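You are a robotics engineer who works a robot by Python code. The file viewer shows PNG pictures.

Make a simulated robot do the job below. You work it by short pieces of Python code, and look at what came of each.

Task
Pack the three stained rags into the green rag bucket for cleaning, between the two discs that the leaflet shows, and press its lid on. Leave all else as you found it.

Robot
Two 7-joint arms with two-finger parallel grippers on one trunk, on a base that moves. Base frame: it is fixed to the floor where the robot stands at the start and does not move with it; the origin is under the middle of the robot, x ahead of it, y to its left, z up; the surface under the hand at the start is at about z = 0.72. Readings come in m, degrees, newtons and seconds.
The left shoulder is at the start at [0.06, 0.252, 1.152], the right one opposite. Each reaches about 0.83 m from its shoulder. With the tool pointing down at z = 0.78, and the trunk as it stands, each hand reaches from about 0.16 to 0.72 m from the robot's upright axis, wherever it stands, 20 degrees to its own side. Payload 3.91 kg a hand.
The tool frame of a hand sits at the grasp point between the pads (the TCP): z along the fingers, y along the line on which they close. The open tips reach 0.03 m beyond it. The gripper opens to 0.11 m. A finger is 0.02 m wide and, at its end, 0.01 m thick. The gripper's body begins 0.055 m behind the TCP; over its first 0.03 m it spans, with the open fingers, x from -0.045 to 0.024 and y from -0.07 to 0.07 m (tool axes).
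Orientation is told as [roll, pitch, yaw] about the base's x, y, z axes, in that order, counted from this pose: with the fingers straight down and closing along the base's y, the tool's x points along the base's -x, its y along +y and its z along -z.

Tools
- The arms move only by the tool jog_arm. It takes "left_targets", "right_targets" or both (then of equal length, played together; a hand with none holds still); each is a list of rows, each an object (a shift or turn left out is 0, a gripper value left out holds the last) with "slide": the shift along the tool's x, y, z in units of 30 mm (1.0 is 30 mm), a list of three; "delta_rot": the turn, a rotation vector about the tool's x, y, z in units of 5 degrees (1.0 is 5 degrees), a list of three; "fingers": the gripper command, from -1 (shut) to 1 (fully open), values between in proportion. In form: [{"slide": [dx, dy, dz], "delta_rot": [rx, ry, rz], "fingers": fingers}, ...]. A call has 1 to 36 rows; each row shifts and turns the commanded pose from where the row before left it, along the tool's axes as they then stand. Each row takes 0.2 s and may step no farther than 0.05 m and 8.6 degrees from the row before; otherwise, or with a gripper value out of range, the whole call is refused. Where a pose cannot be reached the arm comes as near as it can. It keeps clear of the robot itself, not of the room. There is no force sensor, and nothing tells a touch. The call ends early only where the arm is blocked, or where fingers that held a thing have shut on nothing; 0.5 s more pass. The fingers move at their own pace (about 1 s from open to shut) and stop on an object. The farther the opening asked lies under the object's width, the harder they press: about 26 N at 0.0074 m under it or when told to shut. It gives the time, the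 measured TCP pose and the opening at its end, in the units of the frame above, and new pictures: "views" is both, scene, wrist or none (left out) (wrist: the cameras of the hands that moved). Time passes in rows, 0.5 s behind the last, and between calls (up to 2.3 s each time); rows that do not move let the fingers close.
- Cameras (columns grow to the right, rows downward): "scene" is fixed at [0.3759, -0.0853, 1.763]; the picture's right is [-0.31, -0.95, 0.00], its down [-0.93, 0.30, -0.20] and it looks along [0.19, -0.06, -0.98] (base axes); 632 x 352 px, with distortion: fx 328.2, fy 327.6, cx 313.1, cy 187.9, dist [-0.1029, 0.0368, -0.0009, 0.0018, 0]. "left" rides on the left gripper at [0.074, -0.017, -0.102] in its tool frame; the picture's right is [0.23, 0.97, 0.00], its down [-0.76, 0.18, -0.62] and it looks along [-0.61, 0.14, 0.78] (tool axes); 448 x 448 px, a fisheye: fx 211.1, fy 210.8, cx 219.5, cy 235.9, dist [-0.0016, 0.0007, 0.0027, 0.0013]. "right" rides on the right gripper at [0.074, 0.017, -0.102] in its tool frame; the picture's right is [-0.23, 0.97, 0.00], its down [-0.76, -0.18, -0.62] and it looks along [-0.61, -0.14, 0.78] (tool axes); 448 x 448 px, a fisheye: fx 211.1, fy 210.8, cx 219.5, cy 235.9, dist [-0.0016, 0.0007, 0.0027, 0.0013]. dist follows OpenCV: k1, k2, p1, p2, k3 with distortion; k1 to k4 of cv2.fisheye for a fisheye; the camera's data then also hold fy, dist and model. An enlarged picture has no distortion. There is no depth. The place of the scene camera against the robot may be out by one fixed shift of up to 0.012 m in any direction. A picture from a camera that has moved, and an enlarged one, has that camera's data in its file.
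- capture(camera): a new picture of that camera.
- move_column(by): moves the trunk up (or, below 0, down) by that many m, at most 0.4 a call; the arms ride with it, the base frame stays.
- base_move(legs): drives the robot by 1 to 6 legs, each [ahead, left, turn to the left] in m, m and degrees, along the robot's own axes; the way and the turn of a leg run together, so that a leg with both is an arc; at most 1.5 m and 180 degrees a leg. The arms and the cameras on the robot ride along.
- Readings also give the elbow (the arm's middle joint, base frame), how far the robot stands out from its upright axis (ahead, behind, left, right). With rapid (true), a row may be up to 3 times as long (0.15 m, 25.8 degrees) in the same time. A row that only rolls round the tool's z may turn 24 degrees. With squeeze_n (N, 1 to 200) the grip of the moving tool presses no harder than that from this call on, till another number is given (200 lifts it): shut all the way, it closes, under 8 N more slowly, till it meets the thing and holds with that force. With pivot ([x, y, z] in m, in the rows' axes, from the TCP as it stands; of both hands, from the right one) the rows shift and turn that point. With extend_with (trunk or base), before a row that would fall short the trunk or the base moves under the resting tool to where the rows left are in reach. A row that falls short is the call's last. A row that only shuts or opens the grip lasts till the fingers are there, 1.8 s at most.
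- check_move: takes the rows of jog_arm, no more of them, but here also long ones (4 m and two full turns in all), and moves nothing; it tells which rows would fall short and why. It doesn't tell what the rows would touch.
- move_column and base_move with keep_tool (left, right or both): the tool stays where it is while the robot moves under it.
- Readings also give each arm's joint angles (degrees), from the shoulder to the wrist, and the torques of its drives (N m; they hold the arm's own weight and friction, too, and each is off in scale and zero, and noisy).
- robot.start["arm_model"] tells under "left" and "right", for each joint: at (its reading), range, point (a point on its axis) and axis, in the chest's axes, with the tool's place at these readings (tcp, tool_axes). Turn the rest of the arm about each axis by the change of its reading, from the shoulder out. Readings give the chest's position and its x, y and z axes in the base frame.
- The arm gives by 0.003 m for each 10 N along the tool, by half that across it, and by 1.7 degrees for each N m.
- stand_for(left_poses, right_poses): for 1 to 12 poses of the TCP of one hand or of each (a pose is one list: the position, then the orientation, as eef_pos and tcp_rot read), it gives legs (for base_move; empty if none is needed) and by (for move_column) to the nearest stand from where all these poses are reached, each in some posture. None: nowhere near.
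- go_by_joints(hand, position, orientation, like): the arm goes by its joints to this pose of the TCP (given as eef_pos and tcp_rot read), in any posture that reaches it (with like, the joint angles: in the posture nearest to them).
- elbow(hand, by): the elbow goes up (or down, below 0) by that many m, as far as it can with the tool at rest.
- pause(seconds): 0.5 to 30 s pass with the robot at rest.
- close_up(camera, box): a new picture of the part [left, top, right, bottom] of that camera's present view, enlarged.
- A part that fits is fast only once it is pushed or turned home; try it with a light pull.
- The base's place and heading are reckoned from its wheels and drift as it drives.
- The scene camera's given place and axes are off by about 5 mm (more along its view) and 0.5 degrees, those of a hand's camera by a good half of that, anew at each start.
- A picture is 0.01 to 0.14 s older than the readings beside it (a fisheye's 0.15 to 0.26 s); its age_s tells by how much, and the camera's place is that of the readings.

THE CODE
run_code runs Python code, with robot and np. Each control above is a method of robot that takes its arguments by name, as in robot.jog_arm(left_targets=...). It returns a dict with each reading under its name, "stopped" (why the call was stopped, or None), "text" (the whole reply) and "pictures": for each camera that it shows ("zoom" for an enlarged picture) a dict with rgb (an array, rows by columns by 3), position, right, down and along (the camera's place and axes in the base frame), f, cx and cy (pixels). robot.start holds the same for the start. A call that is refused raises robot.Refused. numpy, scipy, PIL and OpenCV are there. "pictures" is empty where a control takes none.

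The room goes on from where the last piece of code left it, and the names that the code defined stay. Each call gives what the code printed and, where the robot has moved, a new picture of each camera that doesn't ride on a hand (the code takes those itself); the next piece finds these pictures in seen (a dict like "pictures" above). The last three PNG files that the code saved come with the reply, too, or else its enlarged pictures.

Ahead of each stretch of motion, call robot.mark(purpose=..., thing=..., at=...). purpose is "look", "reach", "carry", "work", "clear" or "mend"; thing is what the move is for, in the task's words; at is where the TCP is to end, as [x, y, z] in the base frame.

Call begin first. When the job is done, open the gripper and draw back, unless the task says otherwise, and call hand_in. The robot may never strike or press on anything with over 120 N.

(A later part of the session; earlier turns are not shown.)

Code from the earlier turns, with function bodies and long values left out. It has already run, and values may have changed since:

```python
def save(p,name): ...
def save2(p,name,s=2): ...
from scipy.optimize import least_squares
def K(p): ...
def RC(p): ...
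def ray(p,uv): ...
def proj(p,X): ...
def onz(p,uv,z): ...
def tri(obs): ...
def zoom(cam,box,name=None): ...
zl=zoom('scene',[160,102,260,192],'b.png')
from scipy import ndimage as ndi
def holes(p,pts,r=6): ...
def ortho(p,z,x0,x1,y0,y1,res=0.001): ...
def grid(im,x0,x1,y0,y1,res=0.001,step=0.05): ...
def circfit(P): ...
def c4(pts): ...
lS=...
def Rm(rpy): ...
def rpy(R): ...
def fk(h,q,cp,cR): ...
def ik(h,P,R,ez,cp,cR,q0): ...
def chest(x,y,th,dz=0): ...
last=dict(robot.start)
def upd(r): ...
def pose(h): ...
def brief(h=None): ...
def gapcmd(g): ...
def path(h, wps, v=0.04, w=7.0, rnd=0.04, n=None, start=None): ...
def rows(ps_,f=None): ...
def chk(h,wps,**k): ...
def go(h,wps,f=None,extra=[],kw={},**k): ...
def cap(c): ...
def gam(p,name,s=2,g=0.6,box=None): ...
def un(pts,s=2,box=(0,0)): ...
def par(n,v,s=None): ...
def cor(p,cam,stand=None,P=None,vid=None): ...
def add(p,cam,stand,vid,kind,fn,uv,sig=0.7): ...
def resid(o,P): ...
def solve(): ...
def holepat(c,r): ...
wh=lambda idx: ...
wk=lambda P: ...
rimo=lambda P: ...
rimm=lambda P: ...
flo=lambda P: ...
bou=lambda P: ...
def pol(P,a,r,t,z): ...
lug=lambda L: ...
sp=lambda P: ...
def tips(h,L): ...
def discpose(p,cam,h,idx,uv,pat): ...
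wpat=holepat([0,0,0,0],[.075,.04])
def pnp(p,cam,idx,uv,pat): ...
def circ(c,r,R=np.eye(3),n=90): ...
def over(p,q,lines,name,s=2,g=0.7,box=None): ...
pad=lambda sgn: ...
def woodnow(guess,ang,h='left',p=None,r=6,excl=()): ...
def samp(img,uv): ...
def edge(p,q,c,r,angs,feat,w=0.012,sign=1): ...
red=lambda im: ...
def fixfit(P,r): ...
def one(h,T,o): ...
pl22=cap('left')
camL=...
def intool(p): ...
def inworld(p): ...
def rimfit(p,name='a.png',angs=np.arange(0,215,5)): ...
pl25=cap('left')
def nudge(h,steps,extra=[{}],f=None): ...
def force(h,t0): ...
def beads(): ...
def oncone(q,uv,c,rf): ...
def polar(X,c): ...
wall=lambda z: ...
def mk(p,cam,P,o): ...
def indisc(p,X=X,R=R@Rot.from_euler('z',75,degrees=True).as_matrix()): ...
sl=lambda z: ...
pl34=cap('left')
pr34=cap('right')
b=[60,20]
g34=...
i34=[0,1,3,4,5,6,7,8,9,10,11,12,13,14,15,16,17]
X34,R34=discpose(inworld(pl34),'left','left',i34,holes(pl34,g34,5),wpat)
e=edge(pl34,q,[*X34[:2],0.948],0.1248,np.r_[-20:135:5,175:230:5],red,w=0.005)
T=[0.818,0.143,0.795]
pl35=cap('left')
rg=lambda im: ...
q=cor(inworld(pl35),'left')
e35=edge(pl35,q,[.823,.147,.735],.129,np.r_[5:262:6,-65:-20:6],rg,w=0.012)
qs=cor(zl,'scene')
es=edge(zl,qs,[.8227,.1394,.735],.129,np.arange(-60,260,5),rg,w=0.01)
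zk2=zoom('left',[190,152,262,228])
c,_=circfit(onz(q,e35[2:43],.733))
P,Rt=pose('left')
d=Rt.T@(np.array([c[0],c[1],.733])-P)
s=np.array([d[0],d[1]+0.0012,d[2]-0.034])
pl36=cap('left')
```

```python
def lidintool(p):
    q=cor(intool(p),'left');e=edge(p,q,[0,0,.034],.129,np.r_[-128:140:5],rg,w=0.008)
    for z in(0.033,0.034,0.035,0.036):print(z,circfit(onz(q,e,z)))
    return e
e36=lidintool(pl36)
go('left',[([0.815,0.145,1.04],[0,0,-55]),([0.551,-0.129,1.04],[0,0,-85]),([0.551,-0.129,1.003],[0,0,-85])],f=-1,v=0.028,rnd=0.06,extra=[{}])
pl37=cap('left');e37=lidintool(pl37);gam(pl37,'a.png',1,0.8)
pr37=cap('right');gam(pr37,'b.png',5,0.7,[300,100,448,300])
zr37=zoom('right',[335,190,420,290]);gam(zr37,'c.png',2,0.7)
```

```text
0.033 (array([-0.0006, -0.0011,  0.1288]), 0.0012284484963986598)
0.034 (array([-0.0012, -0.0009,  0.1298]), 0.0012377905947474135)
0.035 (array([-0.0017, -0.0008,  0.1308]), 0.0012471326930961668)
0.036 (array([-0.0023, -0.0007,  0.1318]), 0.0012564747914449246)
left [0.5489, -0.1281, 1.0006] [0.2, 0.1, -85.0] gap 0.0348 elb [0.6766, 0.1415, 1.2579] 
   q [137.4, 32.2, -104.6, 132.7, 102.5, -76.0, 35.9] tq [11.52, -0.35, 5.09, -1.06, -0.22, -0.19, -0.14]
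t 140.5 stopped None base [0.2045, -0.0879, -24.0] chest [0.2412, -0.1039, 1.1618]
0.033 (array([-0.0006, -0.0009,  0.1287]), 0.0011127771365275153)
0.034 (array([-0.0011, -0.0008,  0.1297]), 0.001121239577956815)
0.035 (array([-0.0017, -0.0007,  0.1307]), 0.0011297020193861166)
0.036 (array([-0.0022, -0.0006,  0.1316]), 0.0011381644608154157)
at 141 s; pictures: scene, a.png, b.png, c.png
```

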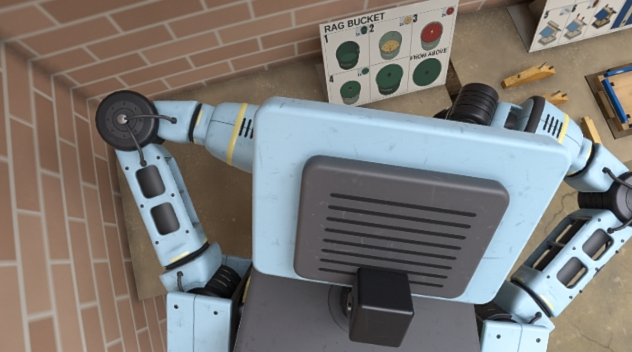

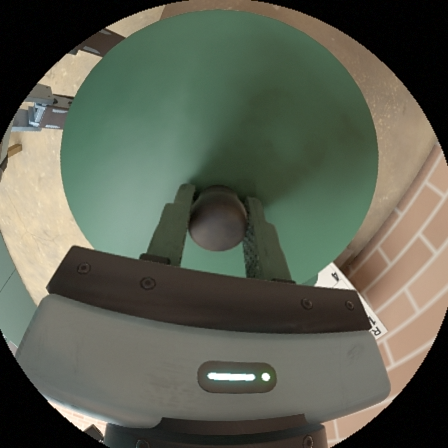

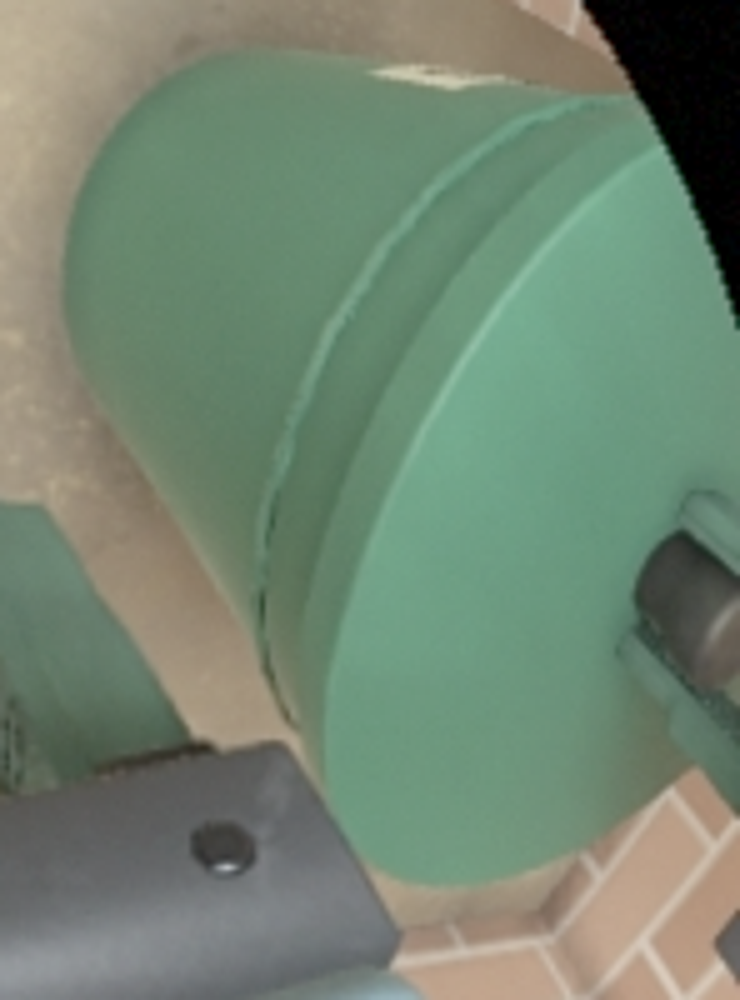

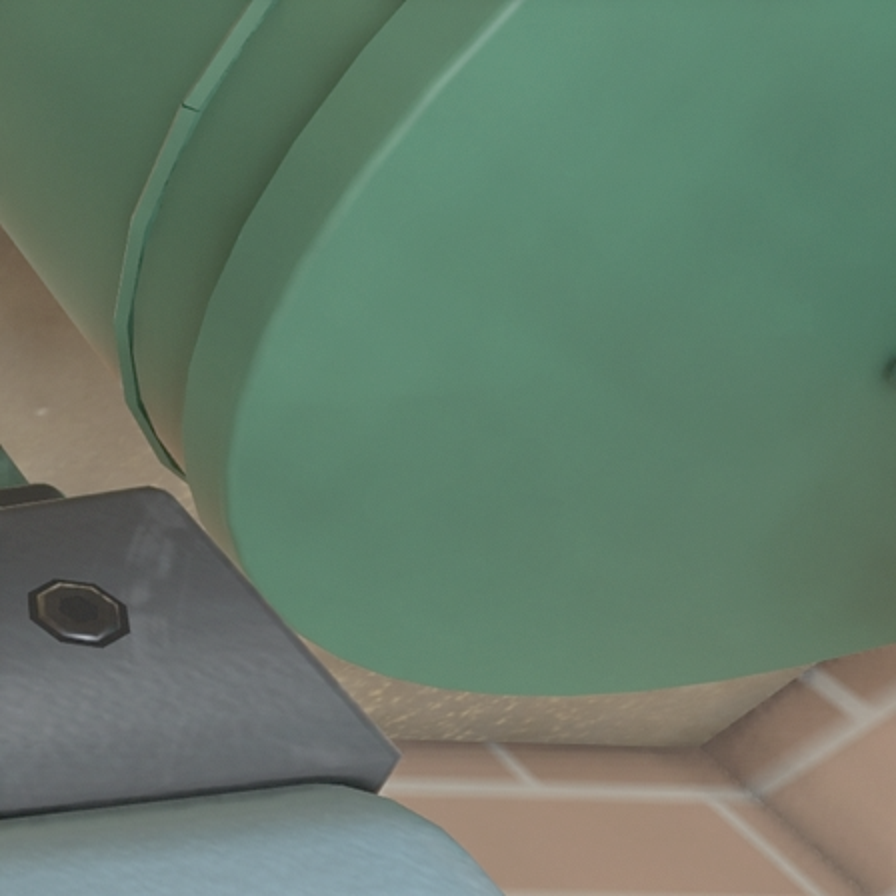

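```python
green=lambda im:im[...,1]
def ridge(p,q,c,r,angs,w=0.008):
    img=np.asarray(p['rgb']).astype(float)[...,1];out=[]
    for a in np.radians(angs):
        rr=np.linspace(r-w,r+w,161);X=np.array(c)+np.c_[rr*np.cos(a),rr*np.sin(a),0*rr];uv=proj(q,X);px=np.linalg.norm(uv[-1]-uv[0])/160
        out.append(uv[ndi.gaussian_filter1d(samp(img,uv),0.5/px,mode='nearest').argmax()])
    return np.array(out)
def fit3(sets,x0):
    def f(x):
        out=[]
        for q,uv,r,dz in sets:
            d=ray(q,uv);C=q['position'];t=(x[2]+dz-C[2])/d[:,2];X=C+d*t[:,None];e=X[:,:2]-x[:2];rho=np.linalg.norm(e,axis=1);e=np.c_[e/rho[:,None],0*rho]
            n=np.cross(np.cross([0,0,1.],e),d);n/=np.linalg.norm(n,axis=1)[:,None];out.append((rho-r)*np.abs((n*e).sum(1))*1000)
        return np.concatenate(out)
    s=least_squares(f,x0,loss='soft_l1',f_scale=.4,x_scale=.001);return s.x,np.median(np.abs(s.fun))
def same(p,ref): q=dict(p);q.update({k:ref[k] for k in('position','right','down','along')});return q
qr=cor(pr37,'right');bx=[300,100]
near=un([(640,139),(560,181),(480,258),(400,385),(345,515),(315,620),(310,700)],5,bx);far=un([(370,812),(430,832),(520,818),(620,765),(720,672)],5,bx)
cb,_=fit3([(qr,near,.1236,0),(qr,far,.1248,0)],[.55,-.125,.947])
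near=ridge(pr34,qr,cb,.1236,np.arange(190,315,5),.004);far=edge(pr34,qr,cb,.1248,np.arange(0,60,4),rg,w=.012)
cb,m=fit3([(qr,near,.1236,0),(qr,far,.1248,0)],cb);print('rim',cb,m)
qz=cor(same(zr37,pr37),'right')
top=un([(300,635),(400,681),(540,695),(700,683),(850,655)]);sk=un([(400,3),(290,148),(225,265),(190,385),(184,450)])
top2=un([(560,858),(620,825),(690,770)],5,bx);sk2=un([(600,133),(520,198),(440,293),(380,400),(335,520)],5,bx)
for hh in(.012,.013,.014): cl,m=fit3([(qz,top,.1285,0),(qz,sk,.129,-hh),(qr,top2,.1285,0),(qr,sk2,.129,-hh)],[.55,-.125,.967]);print('lid',hh,cl,m,cl-cb)
B=(0.36,0.86,-0.33,0.40);ims=[]
for p,P,o in((pl34,[0.5523,-0.1286,1.012],[0.1,-0.3,-84.9]),(pl25,[0.5508,-0.129,0.9748],[-0.1,0.1,-85.0]),(pl37,last['left_eef_pos'],last['left_tcp_rot'])):
    qq=cor(mk(p,camL,P,o),'left');ims.append(ortho(qq,.72,*B))
gam({'rgb':np.vstack(ims)},'a.png',1,0.8)
over(pr37,qr,[circ(cb,.1248),circ(cl,.1285),circ(cl-[0,0,.014],.129)],'b.png',5,0.7,[300,100,448,300])
```

```text
rim [ 0.5528 -0.13    0.9467] 0.3065474826817471
lid 0.012 [ 0.5463 -0.1389  0.9737] 0.3109481700734189 [-0.0065 -0.009   0.027 ]
lid 0.013 [ 0.5471 -0.1375  0.973 ] 0.2928287878443272 [-0.0056 -0.0075  0.0263]
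lid 0.014 [ 0.548  -0.1361  0.9724] 0.2397661870515262 [-0.0048 -0.0061  0.0257]
at 141 s; pictures: a.png, b.png
```

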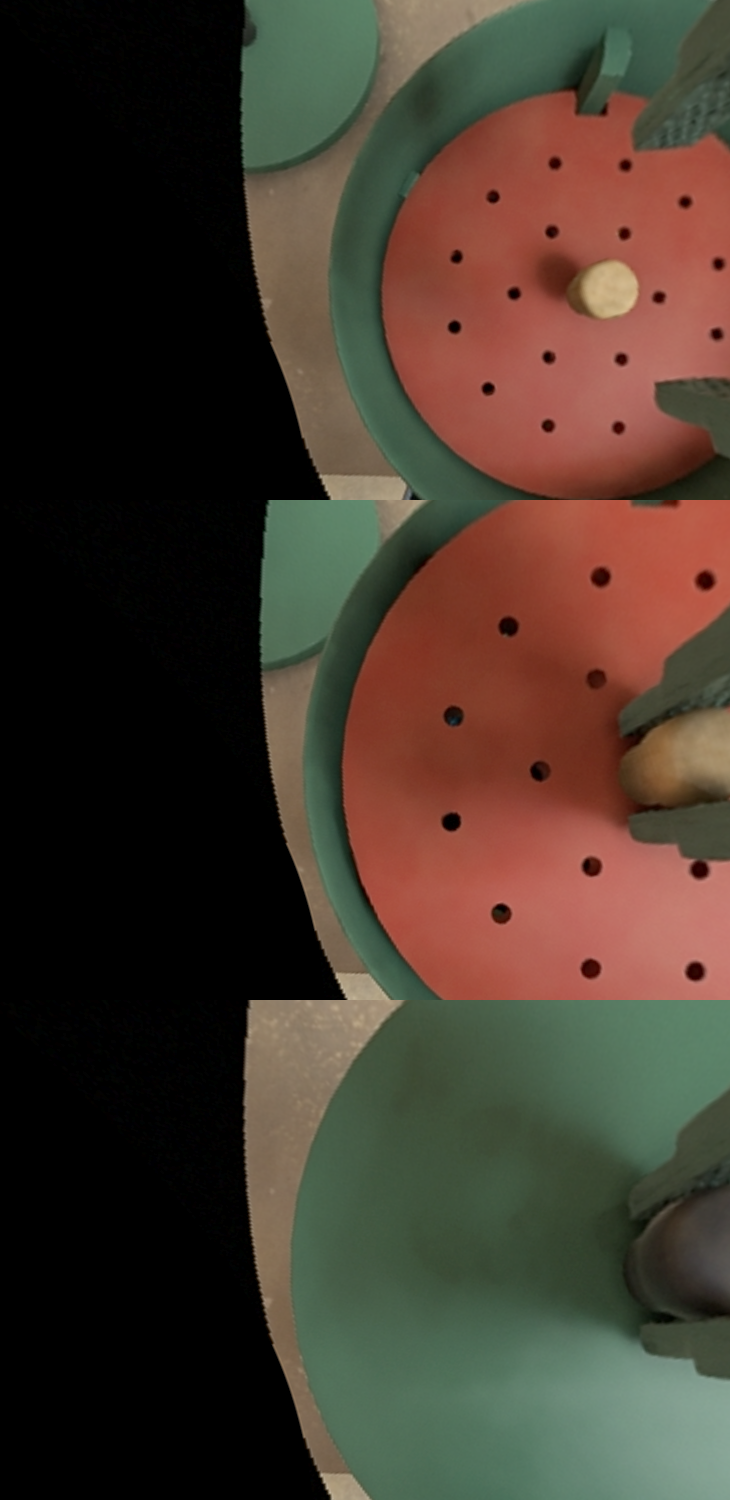

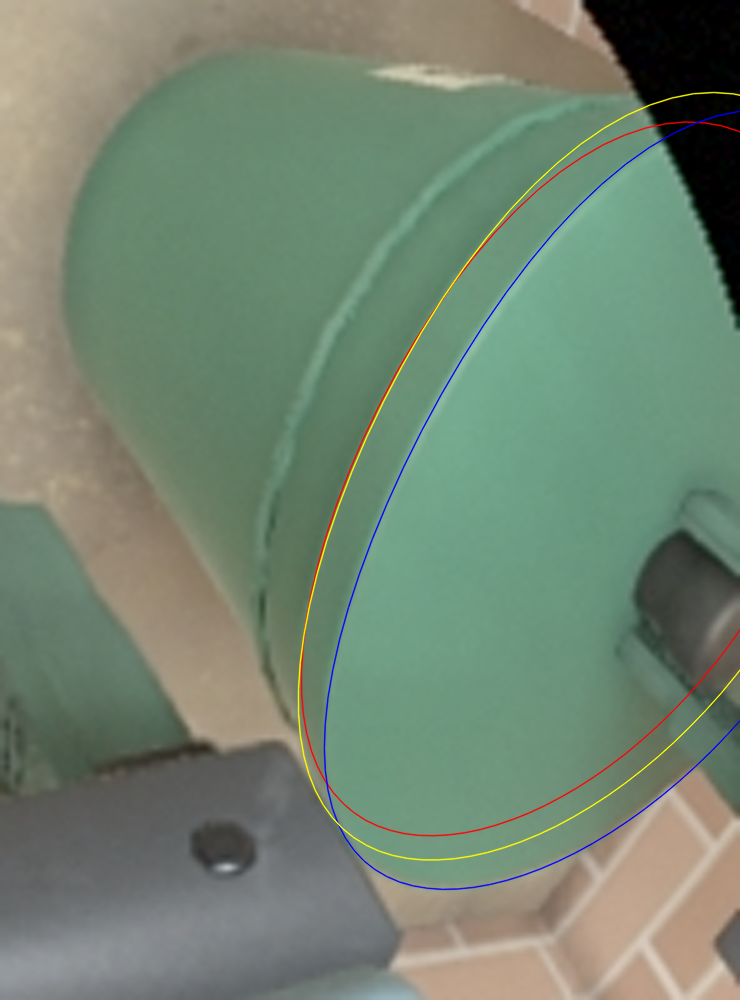

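```python
t1=np.array([11.55,-0.2,5.08,-1.0,-0.22,-0.19,-0.16])
robot.mark(purpose='work',thing='lid',at=[0.5514,-0.1277,0.984])
zs=[zr37]
nudge('left',[[.0022,.0004,-.002],[.0002,0,-.003],[0,0,-.003],[0,0,-.003],[0,0,-.002]]);print(force('left',t1))
zs.append(zoom('right',[335,190,420,290]));gam({'rgb':np.hstack([z['rgb'] for z in zs])},'c.png',1,0.7)
e=lidintool(cap('left'))
```

```text
left [0.5507, -0.1276, 0.9885] [0.1, 0.1, -85.0] gap 0.0348 elb [0.6792, 0.1439, 1.2553] 
   q [136.0, 32.3, -105.8, 132.8, 100.3, -75.3, 36.0] tq [11.09, -0.07, 4.73, -1.27, -0.27, -0.16, -0.23]
t 141.8 stopped None base [0.2045, -0.0879, -24.0] chest [0.2412, -0.1038, 1.1618]
[ 0.8034 -0.4534 -1.8416]
0.033 (array([-0.0012, -0.0007,  0.1291]), 0.0013490341171225402)
0.034 (array([-0.0018, -0.0006,  0.1301]), 0.001359293244334573)
0.035 (array([-0.0023, -0.0005,  0.1311]), 0.0013695523715466053)
0.036 (array([-0.0029, -0.0004,  0.132 ]), 0.0013798114987586365)
at 142 s; pictures: scene, c.png
```

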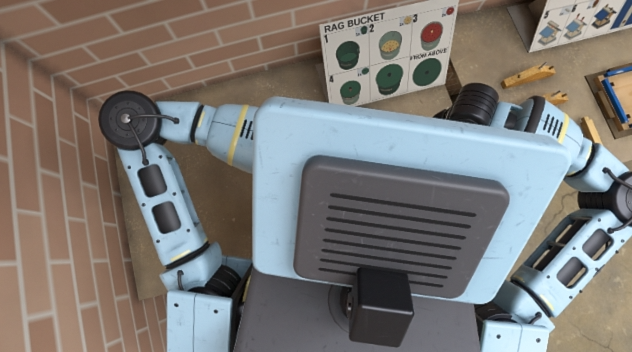

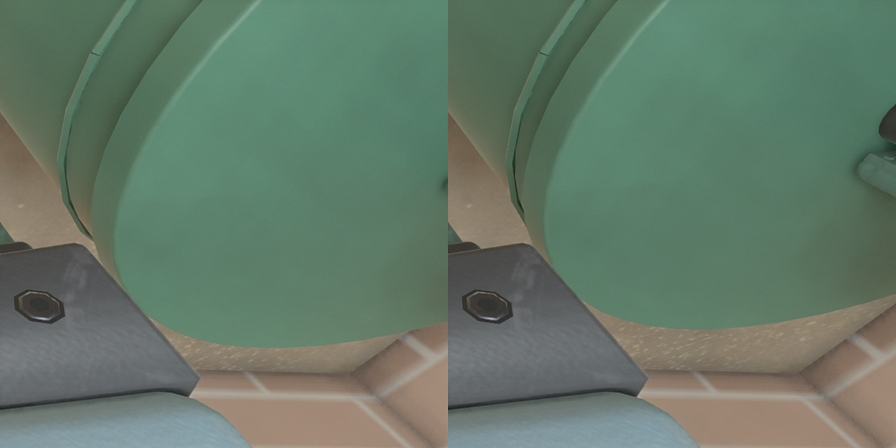

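```python
nudge('left',[[0,0,-.003],[0,0,-.004],[0,0,-.003]],extra=[]);F=force('left',t1);print(F);zs.append(zoom('right',[335,190,420,290]))
more=float(np.clip((40+F[2])/2000,0,0.018))
nudge('left',[[0,0,-more/4]]*4,extra=[{},{}]);F=force('left',t1);print(more,F);zs.append(zoom('right',[335,190,420,290]))
gam({'rgb':np.hstack([z['rgb'] for z in zs[1:]])},'c.png',1,0.7)
e=lidintool(cap('left'));gam(cap('right'),'b.png',5,0.7,[300,100,448,300])
```

```text
left [0.5516, -0.128, 0.9862] [0.0, -0.1, -85.1] gap 0.0348 elb [0.6807, 0.1413, 1.2521] 
   q [135.4, 32.3, -106.0, 132.6, 99.8, -75.1, 35.9] tq [6.94, -1.2, 1.61, -0.54, -0.54, 0.5, -0.14]
t 142.6 stopped None base [0.2045, -0.0878, -24.0] chest [0.2397, -0.1033, 1.1618]
[ -0.2646  -3.2598 -16.5913]
left [0.552, -0.1285, 0.984] [0.1, -0.2, -84.8] gap 0.0346 elb [0.6814, 0.1438, 1.2509] 
   q [135.8, 32.1, -106.7, 132.6, 99.5, -74.4, 35.9] tq [2.34, -2.74, -2.77, 0.13, -0.83, 1.46, -0.19]
t 143.9 stopped None base [0.2045, -0.0878, -24.0] chest [0.2392, -0.1031, 1.1631]
0.011704363395496797 [ -0.7616  -6.7034 -34.9734]
0.033 (array([-0.0007, -0.0011,  0.1296]), 0.0012397629520806254)
0.034 (array([-0.0013, -0.001 ,  0.1306]), 0.0012491910945395365)
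0.035 (array([-0.0018, -0.0009,  0.1316]), 0.001258619236998443)
0.036 (array([-0.0024, -0.0007,  0.1325]), 0.001268047379457354)
at 144 s; pictures: scene, c.png, b.png
```

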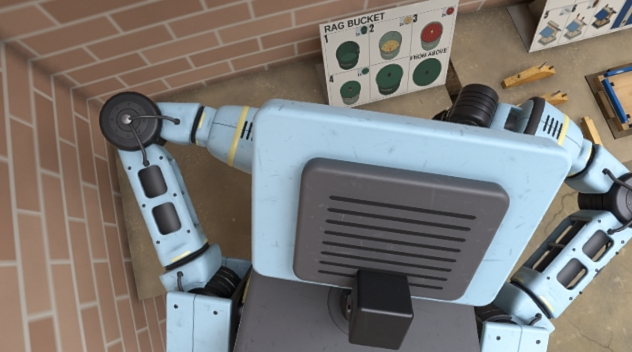

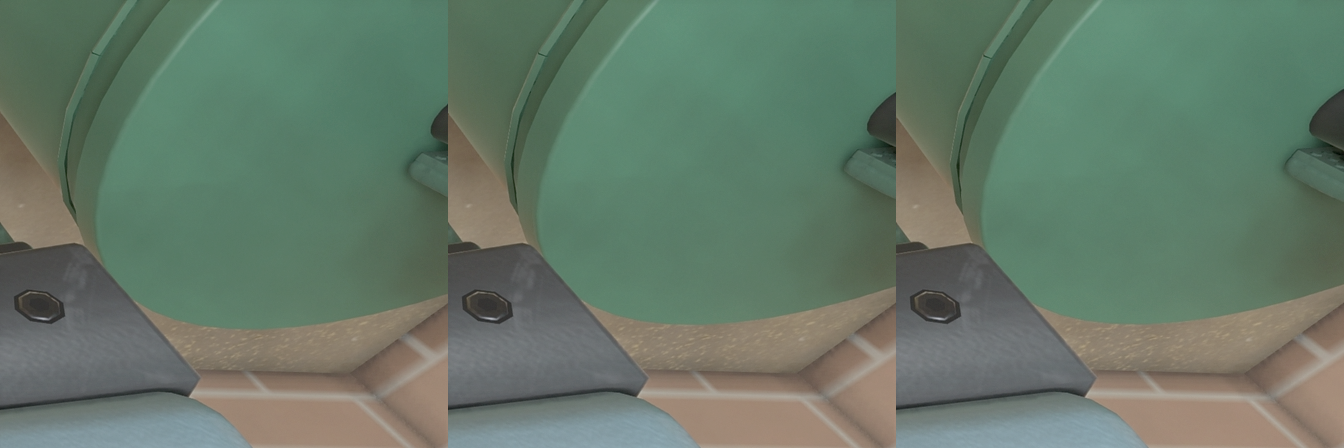

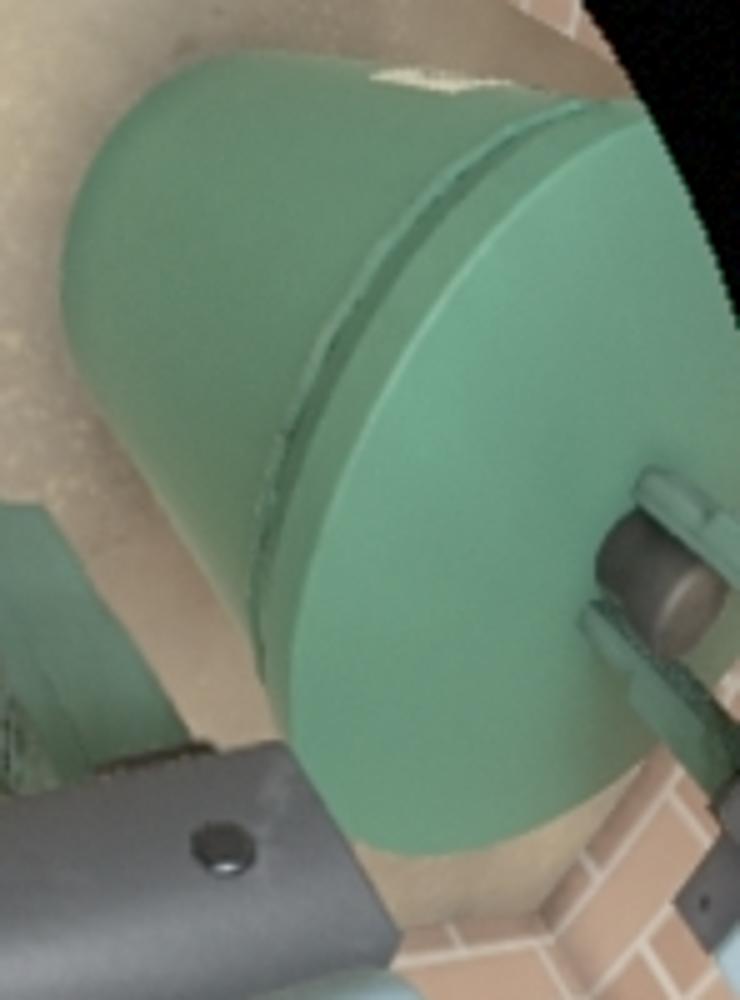

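```python
def seam(): return np.hstack([zoom('right',b)['rgb'] for b in([345,180,377,212],[345,215,377,247])])
ss=[seam()]
nudge('left',[[0,0,-.003],[0,0,0],[0,0,0],[0,0,.004],[0,0,.005],[0,0,.004],[0,0,.003],[0,0,.002],[0,0,.001]]);print(force('left',t1));ss.append(seam())
gam({'rgb':np.vstack(ss)},'c.png',1,0.7)
```

```text
left [0.552, -0.1285, 0.984] [0.0, -0.1, -84.8] gap 0.0346 elb [0.6814, 0.1438, 1.2509] 
   q [135.7, 32.2, -106.4, 132.9, 99.5, -74.6, 36.3] tq [10.7, -0.88, 4.49, -1.01, -0.38, -0.14, -0.16]
t 146.0 stopped None base [0.2045, -0.0879, -24.0] chest [0.2415, -0.1041, 1.1619]
[-0.357  -1.5434 -3.5054]
at 146 s; pictures: scene, c.png
```

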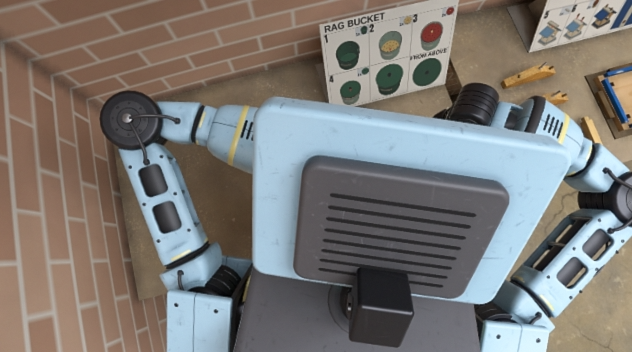

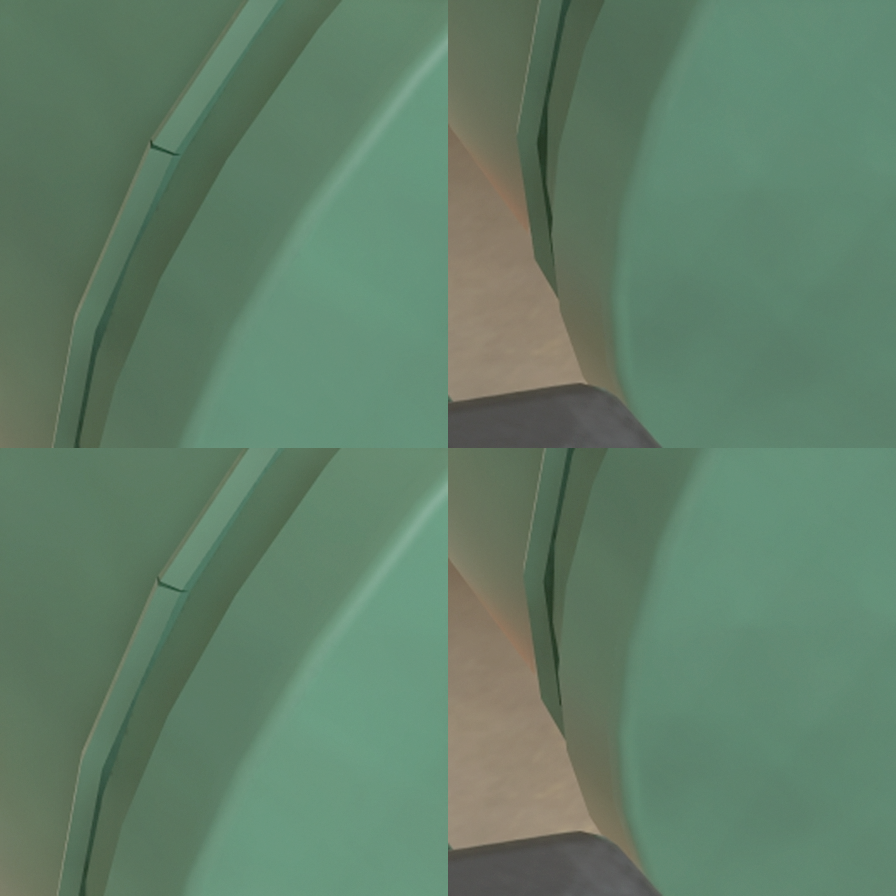

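```python
nudge('left',[[0,0,.0017],[0,0,.0015],[0,0,.001]]);print(force('left',t1));ss.append(seam())
gam({'rgb':np.vstack(ss[-2:])},'c.png',1,0.7)
```

```text
left [0.552, -0.1285, 0.984] [0.0, 0.1, -84.9] gap 0.035 elb [0.6814, 0.1438, 1.2509] 
   q [135.7, 32.2, -106.4, 132.9, 99.6, -74.7, 36.3] tq [12.58, -0.52, 6.0, -1.52, -0.3, -0.45, -0.19]
t 146.9 stopped None base [0.2045, -0.0879, -24.0] chest [0.2418, -0.1042, 1.1619]
[ 0.2053 -0.909   3.0148]
at 147 s; pictures: scene, c.png
```

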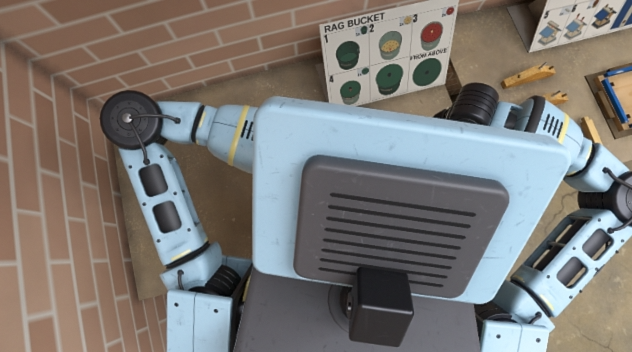

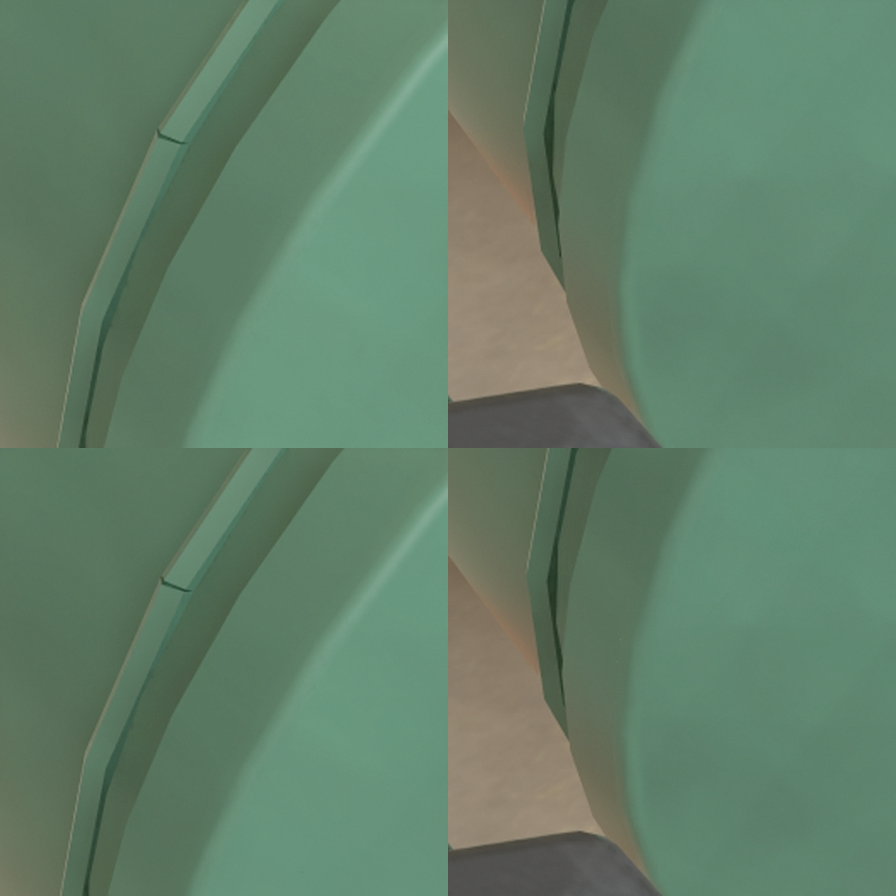

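```python
nudge('left',[[0,0,.0008],[0,0,.0008]]);print(force('left',t1));ss.append(seam())
gam({'rgb':np.vstack(ss[-2:])},'c.png',1,0.7)
```

```text
left [0.5523, -0.1285, 0.984] [0.0, 0.0, -85.0] gap 0.035 elb [0.6814, 0.1438, 1.2509] 
   q [135.7, 32.2, -106.3, 132.9, 99.6, -74.7, 36.2] tq [13.8, 0.32, 7.23, -1.9, -0.24, -0.42, -0.2]
t 147.6 stopped None base [0.2045, -0.0879, -24.0] chest [0.2416, -0.1039, 1.1623]
[ 0.963  -0.2012  7.9145]
at 148 s; pictures: scene, c.png
```

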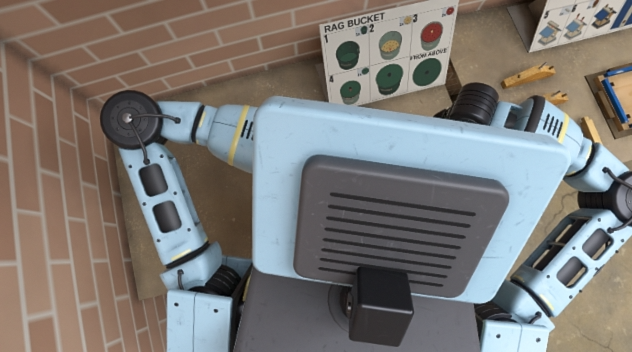

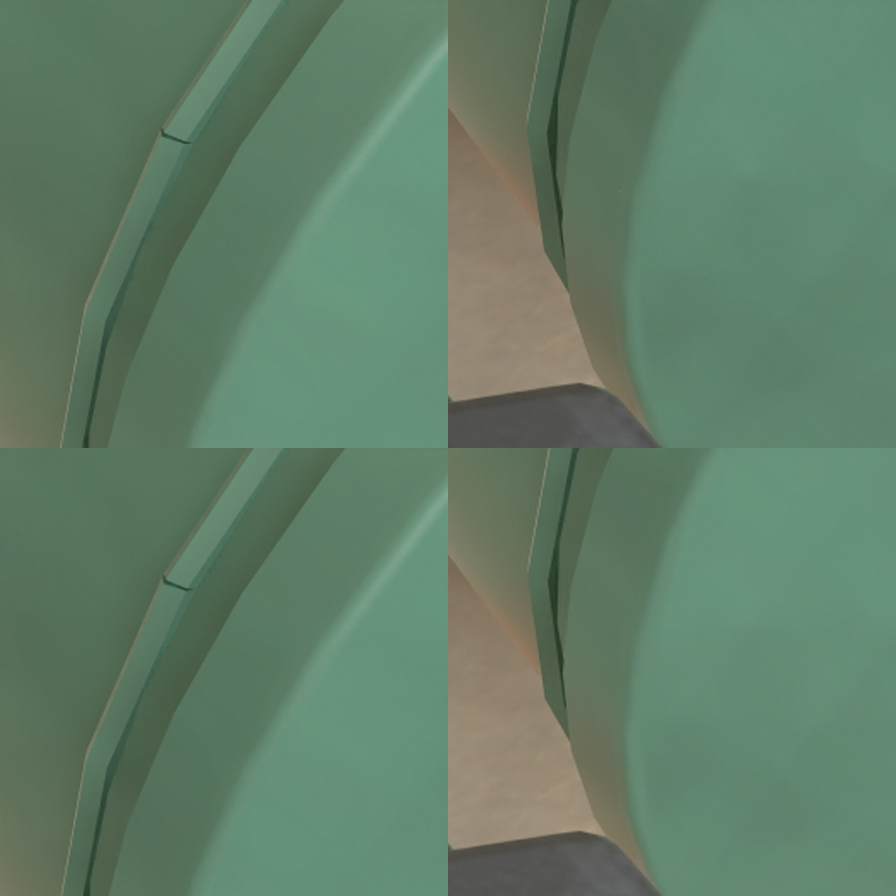

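```python
T=[0.62,0.04,1.08]
robot.mark(purpose='clear',thing='lid',at=T)
P,Rt=pose('left')
rr=[sl(-.003),sl(-.002),{'fingers':1}]+rows(path('left',[([P[0],P[1],1.075],Rt),(T,[0,0,-60])],v=0.033,rnd=0.04))+[{}]
c=robot.check_move(left_targets=rr)['text'];print(c);assert 'every row' in c
r=upd(robot.jog_arm(left_targets=rr));brief()
gam(cap('left'),'a.png',2,0.8);gam(cap('right'),'b.png',2,0.8);ss.append(seam());gam({'rgb':np.vstack([ss[0],ss[-1]])},'c.png',1,0.7)
```

```text
every row is in reach
left [0.6189, 0.0415, 1.079] [0.0, -0.2, -60.3] gap 0.1098 elb [0.5914, 0.347, 1.2259] 
   q [149.7, 70.6, -102.3, 136.8, 112.5, -95.5, 30.2] tq [7.9, -4.22, 4.29, -1.78, -0.28, -0.22, -0.14]
right [0.5399, -0.4317, 1.0343] [0.1, 0.1, 13.8] gap 0.0823 elb [0.3066, -0.6346, 1.2153] 
   q [128.1, 42.7, -93.3, 113.4, -78.9, 91.3, -147.6] tq [15.29, -3.99, 7.87, -1.41, -0.03, 0.05, -0.11]
t 151.2 stopped None base [0.2045, -0.0879, -24.0] chest [0.2412, -0.1035, 1.1635]
at 151 s; pictures: scene, a.png, b.png, c.png
```

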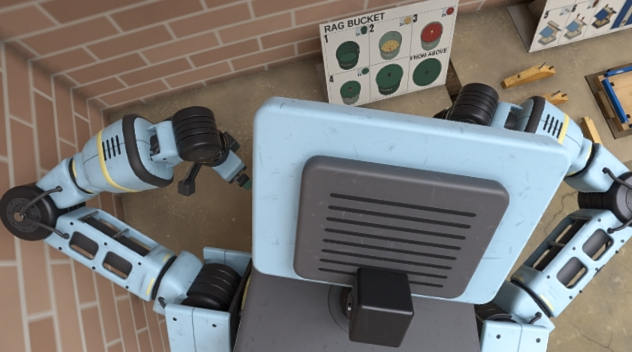

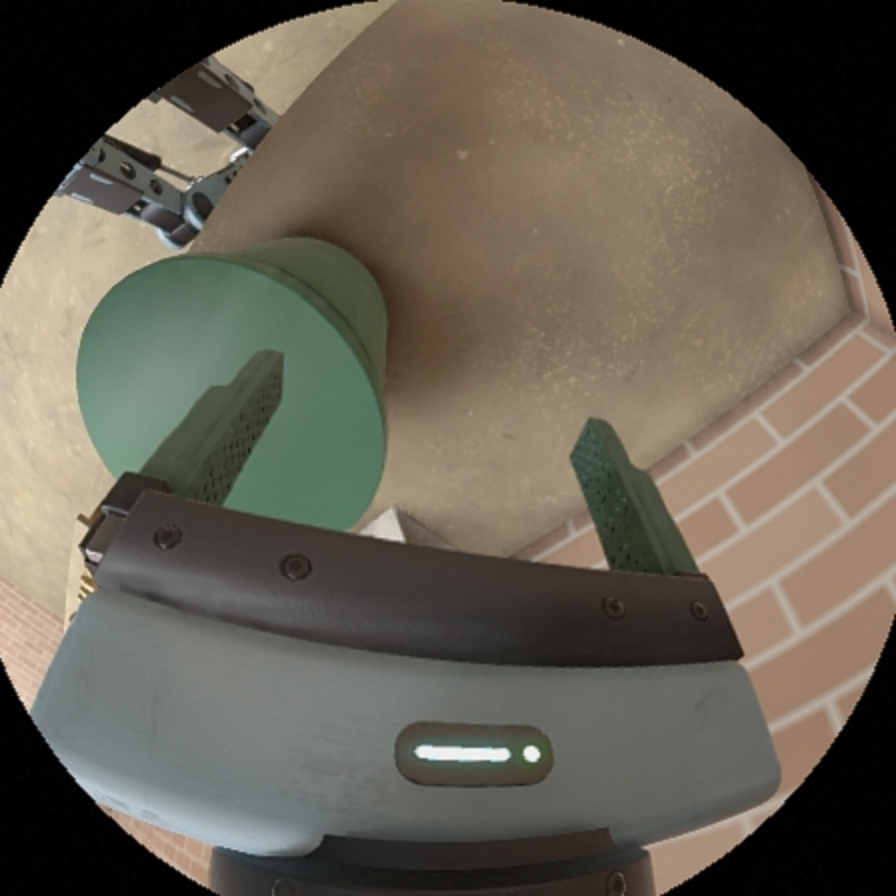

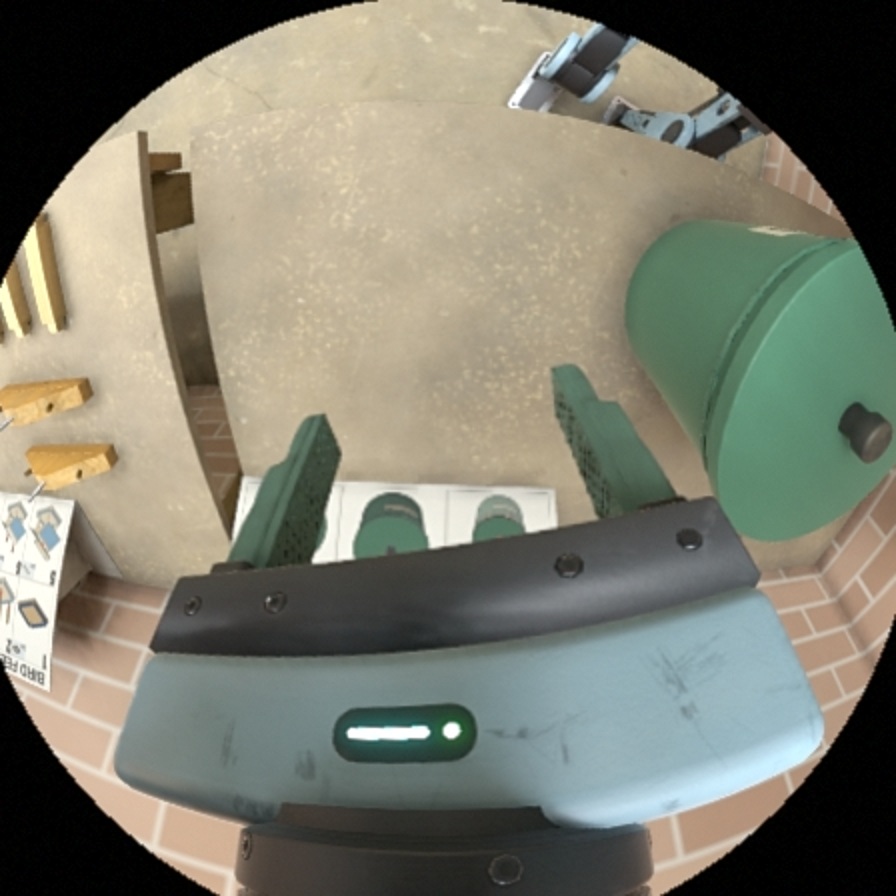

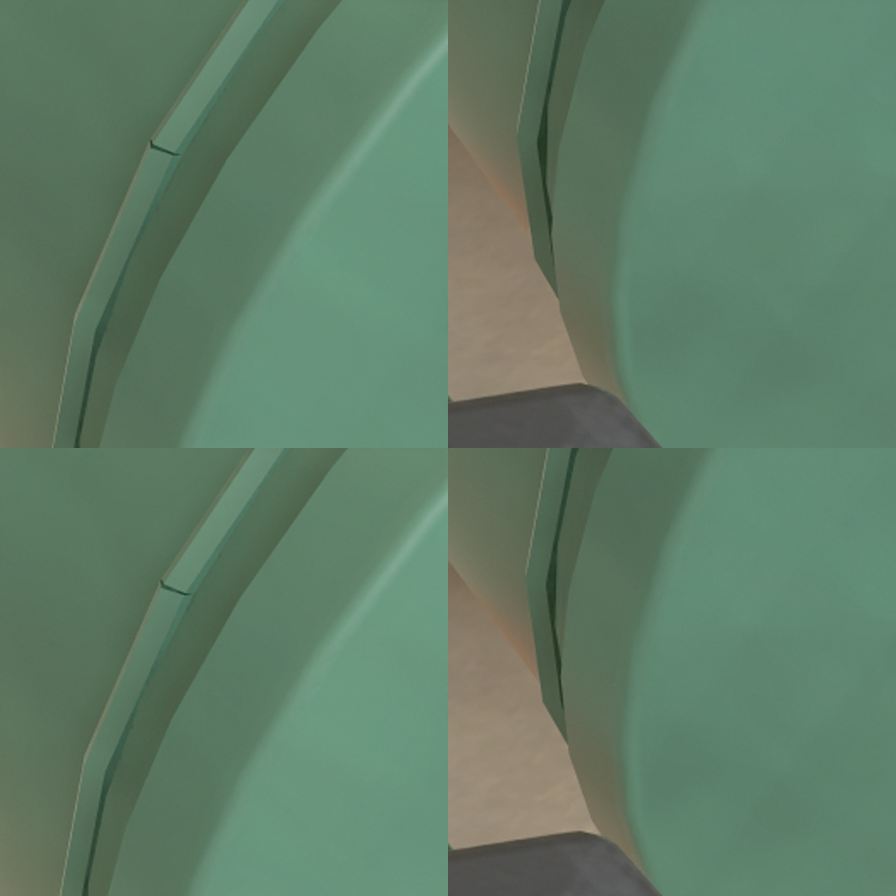

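Request:
hand_in()

```text
Handed in.
```

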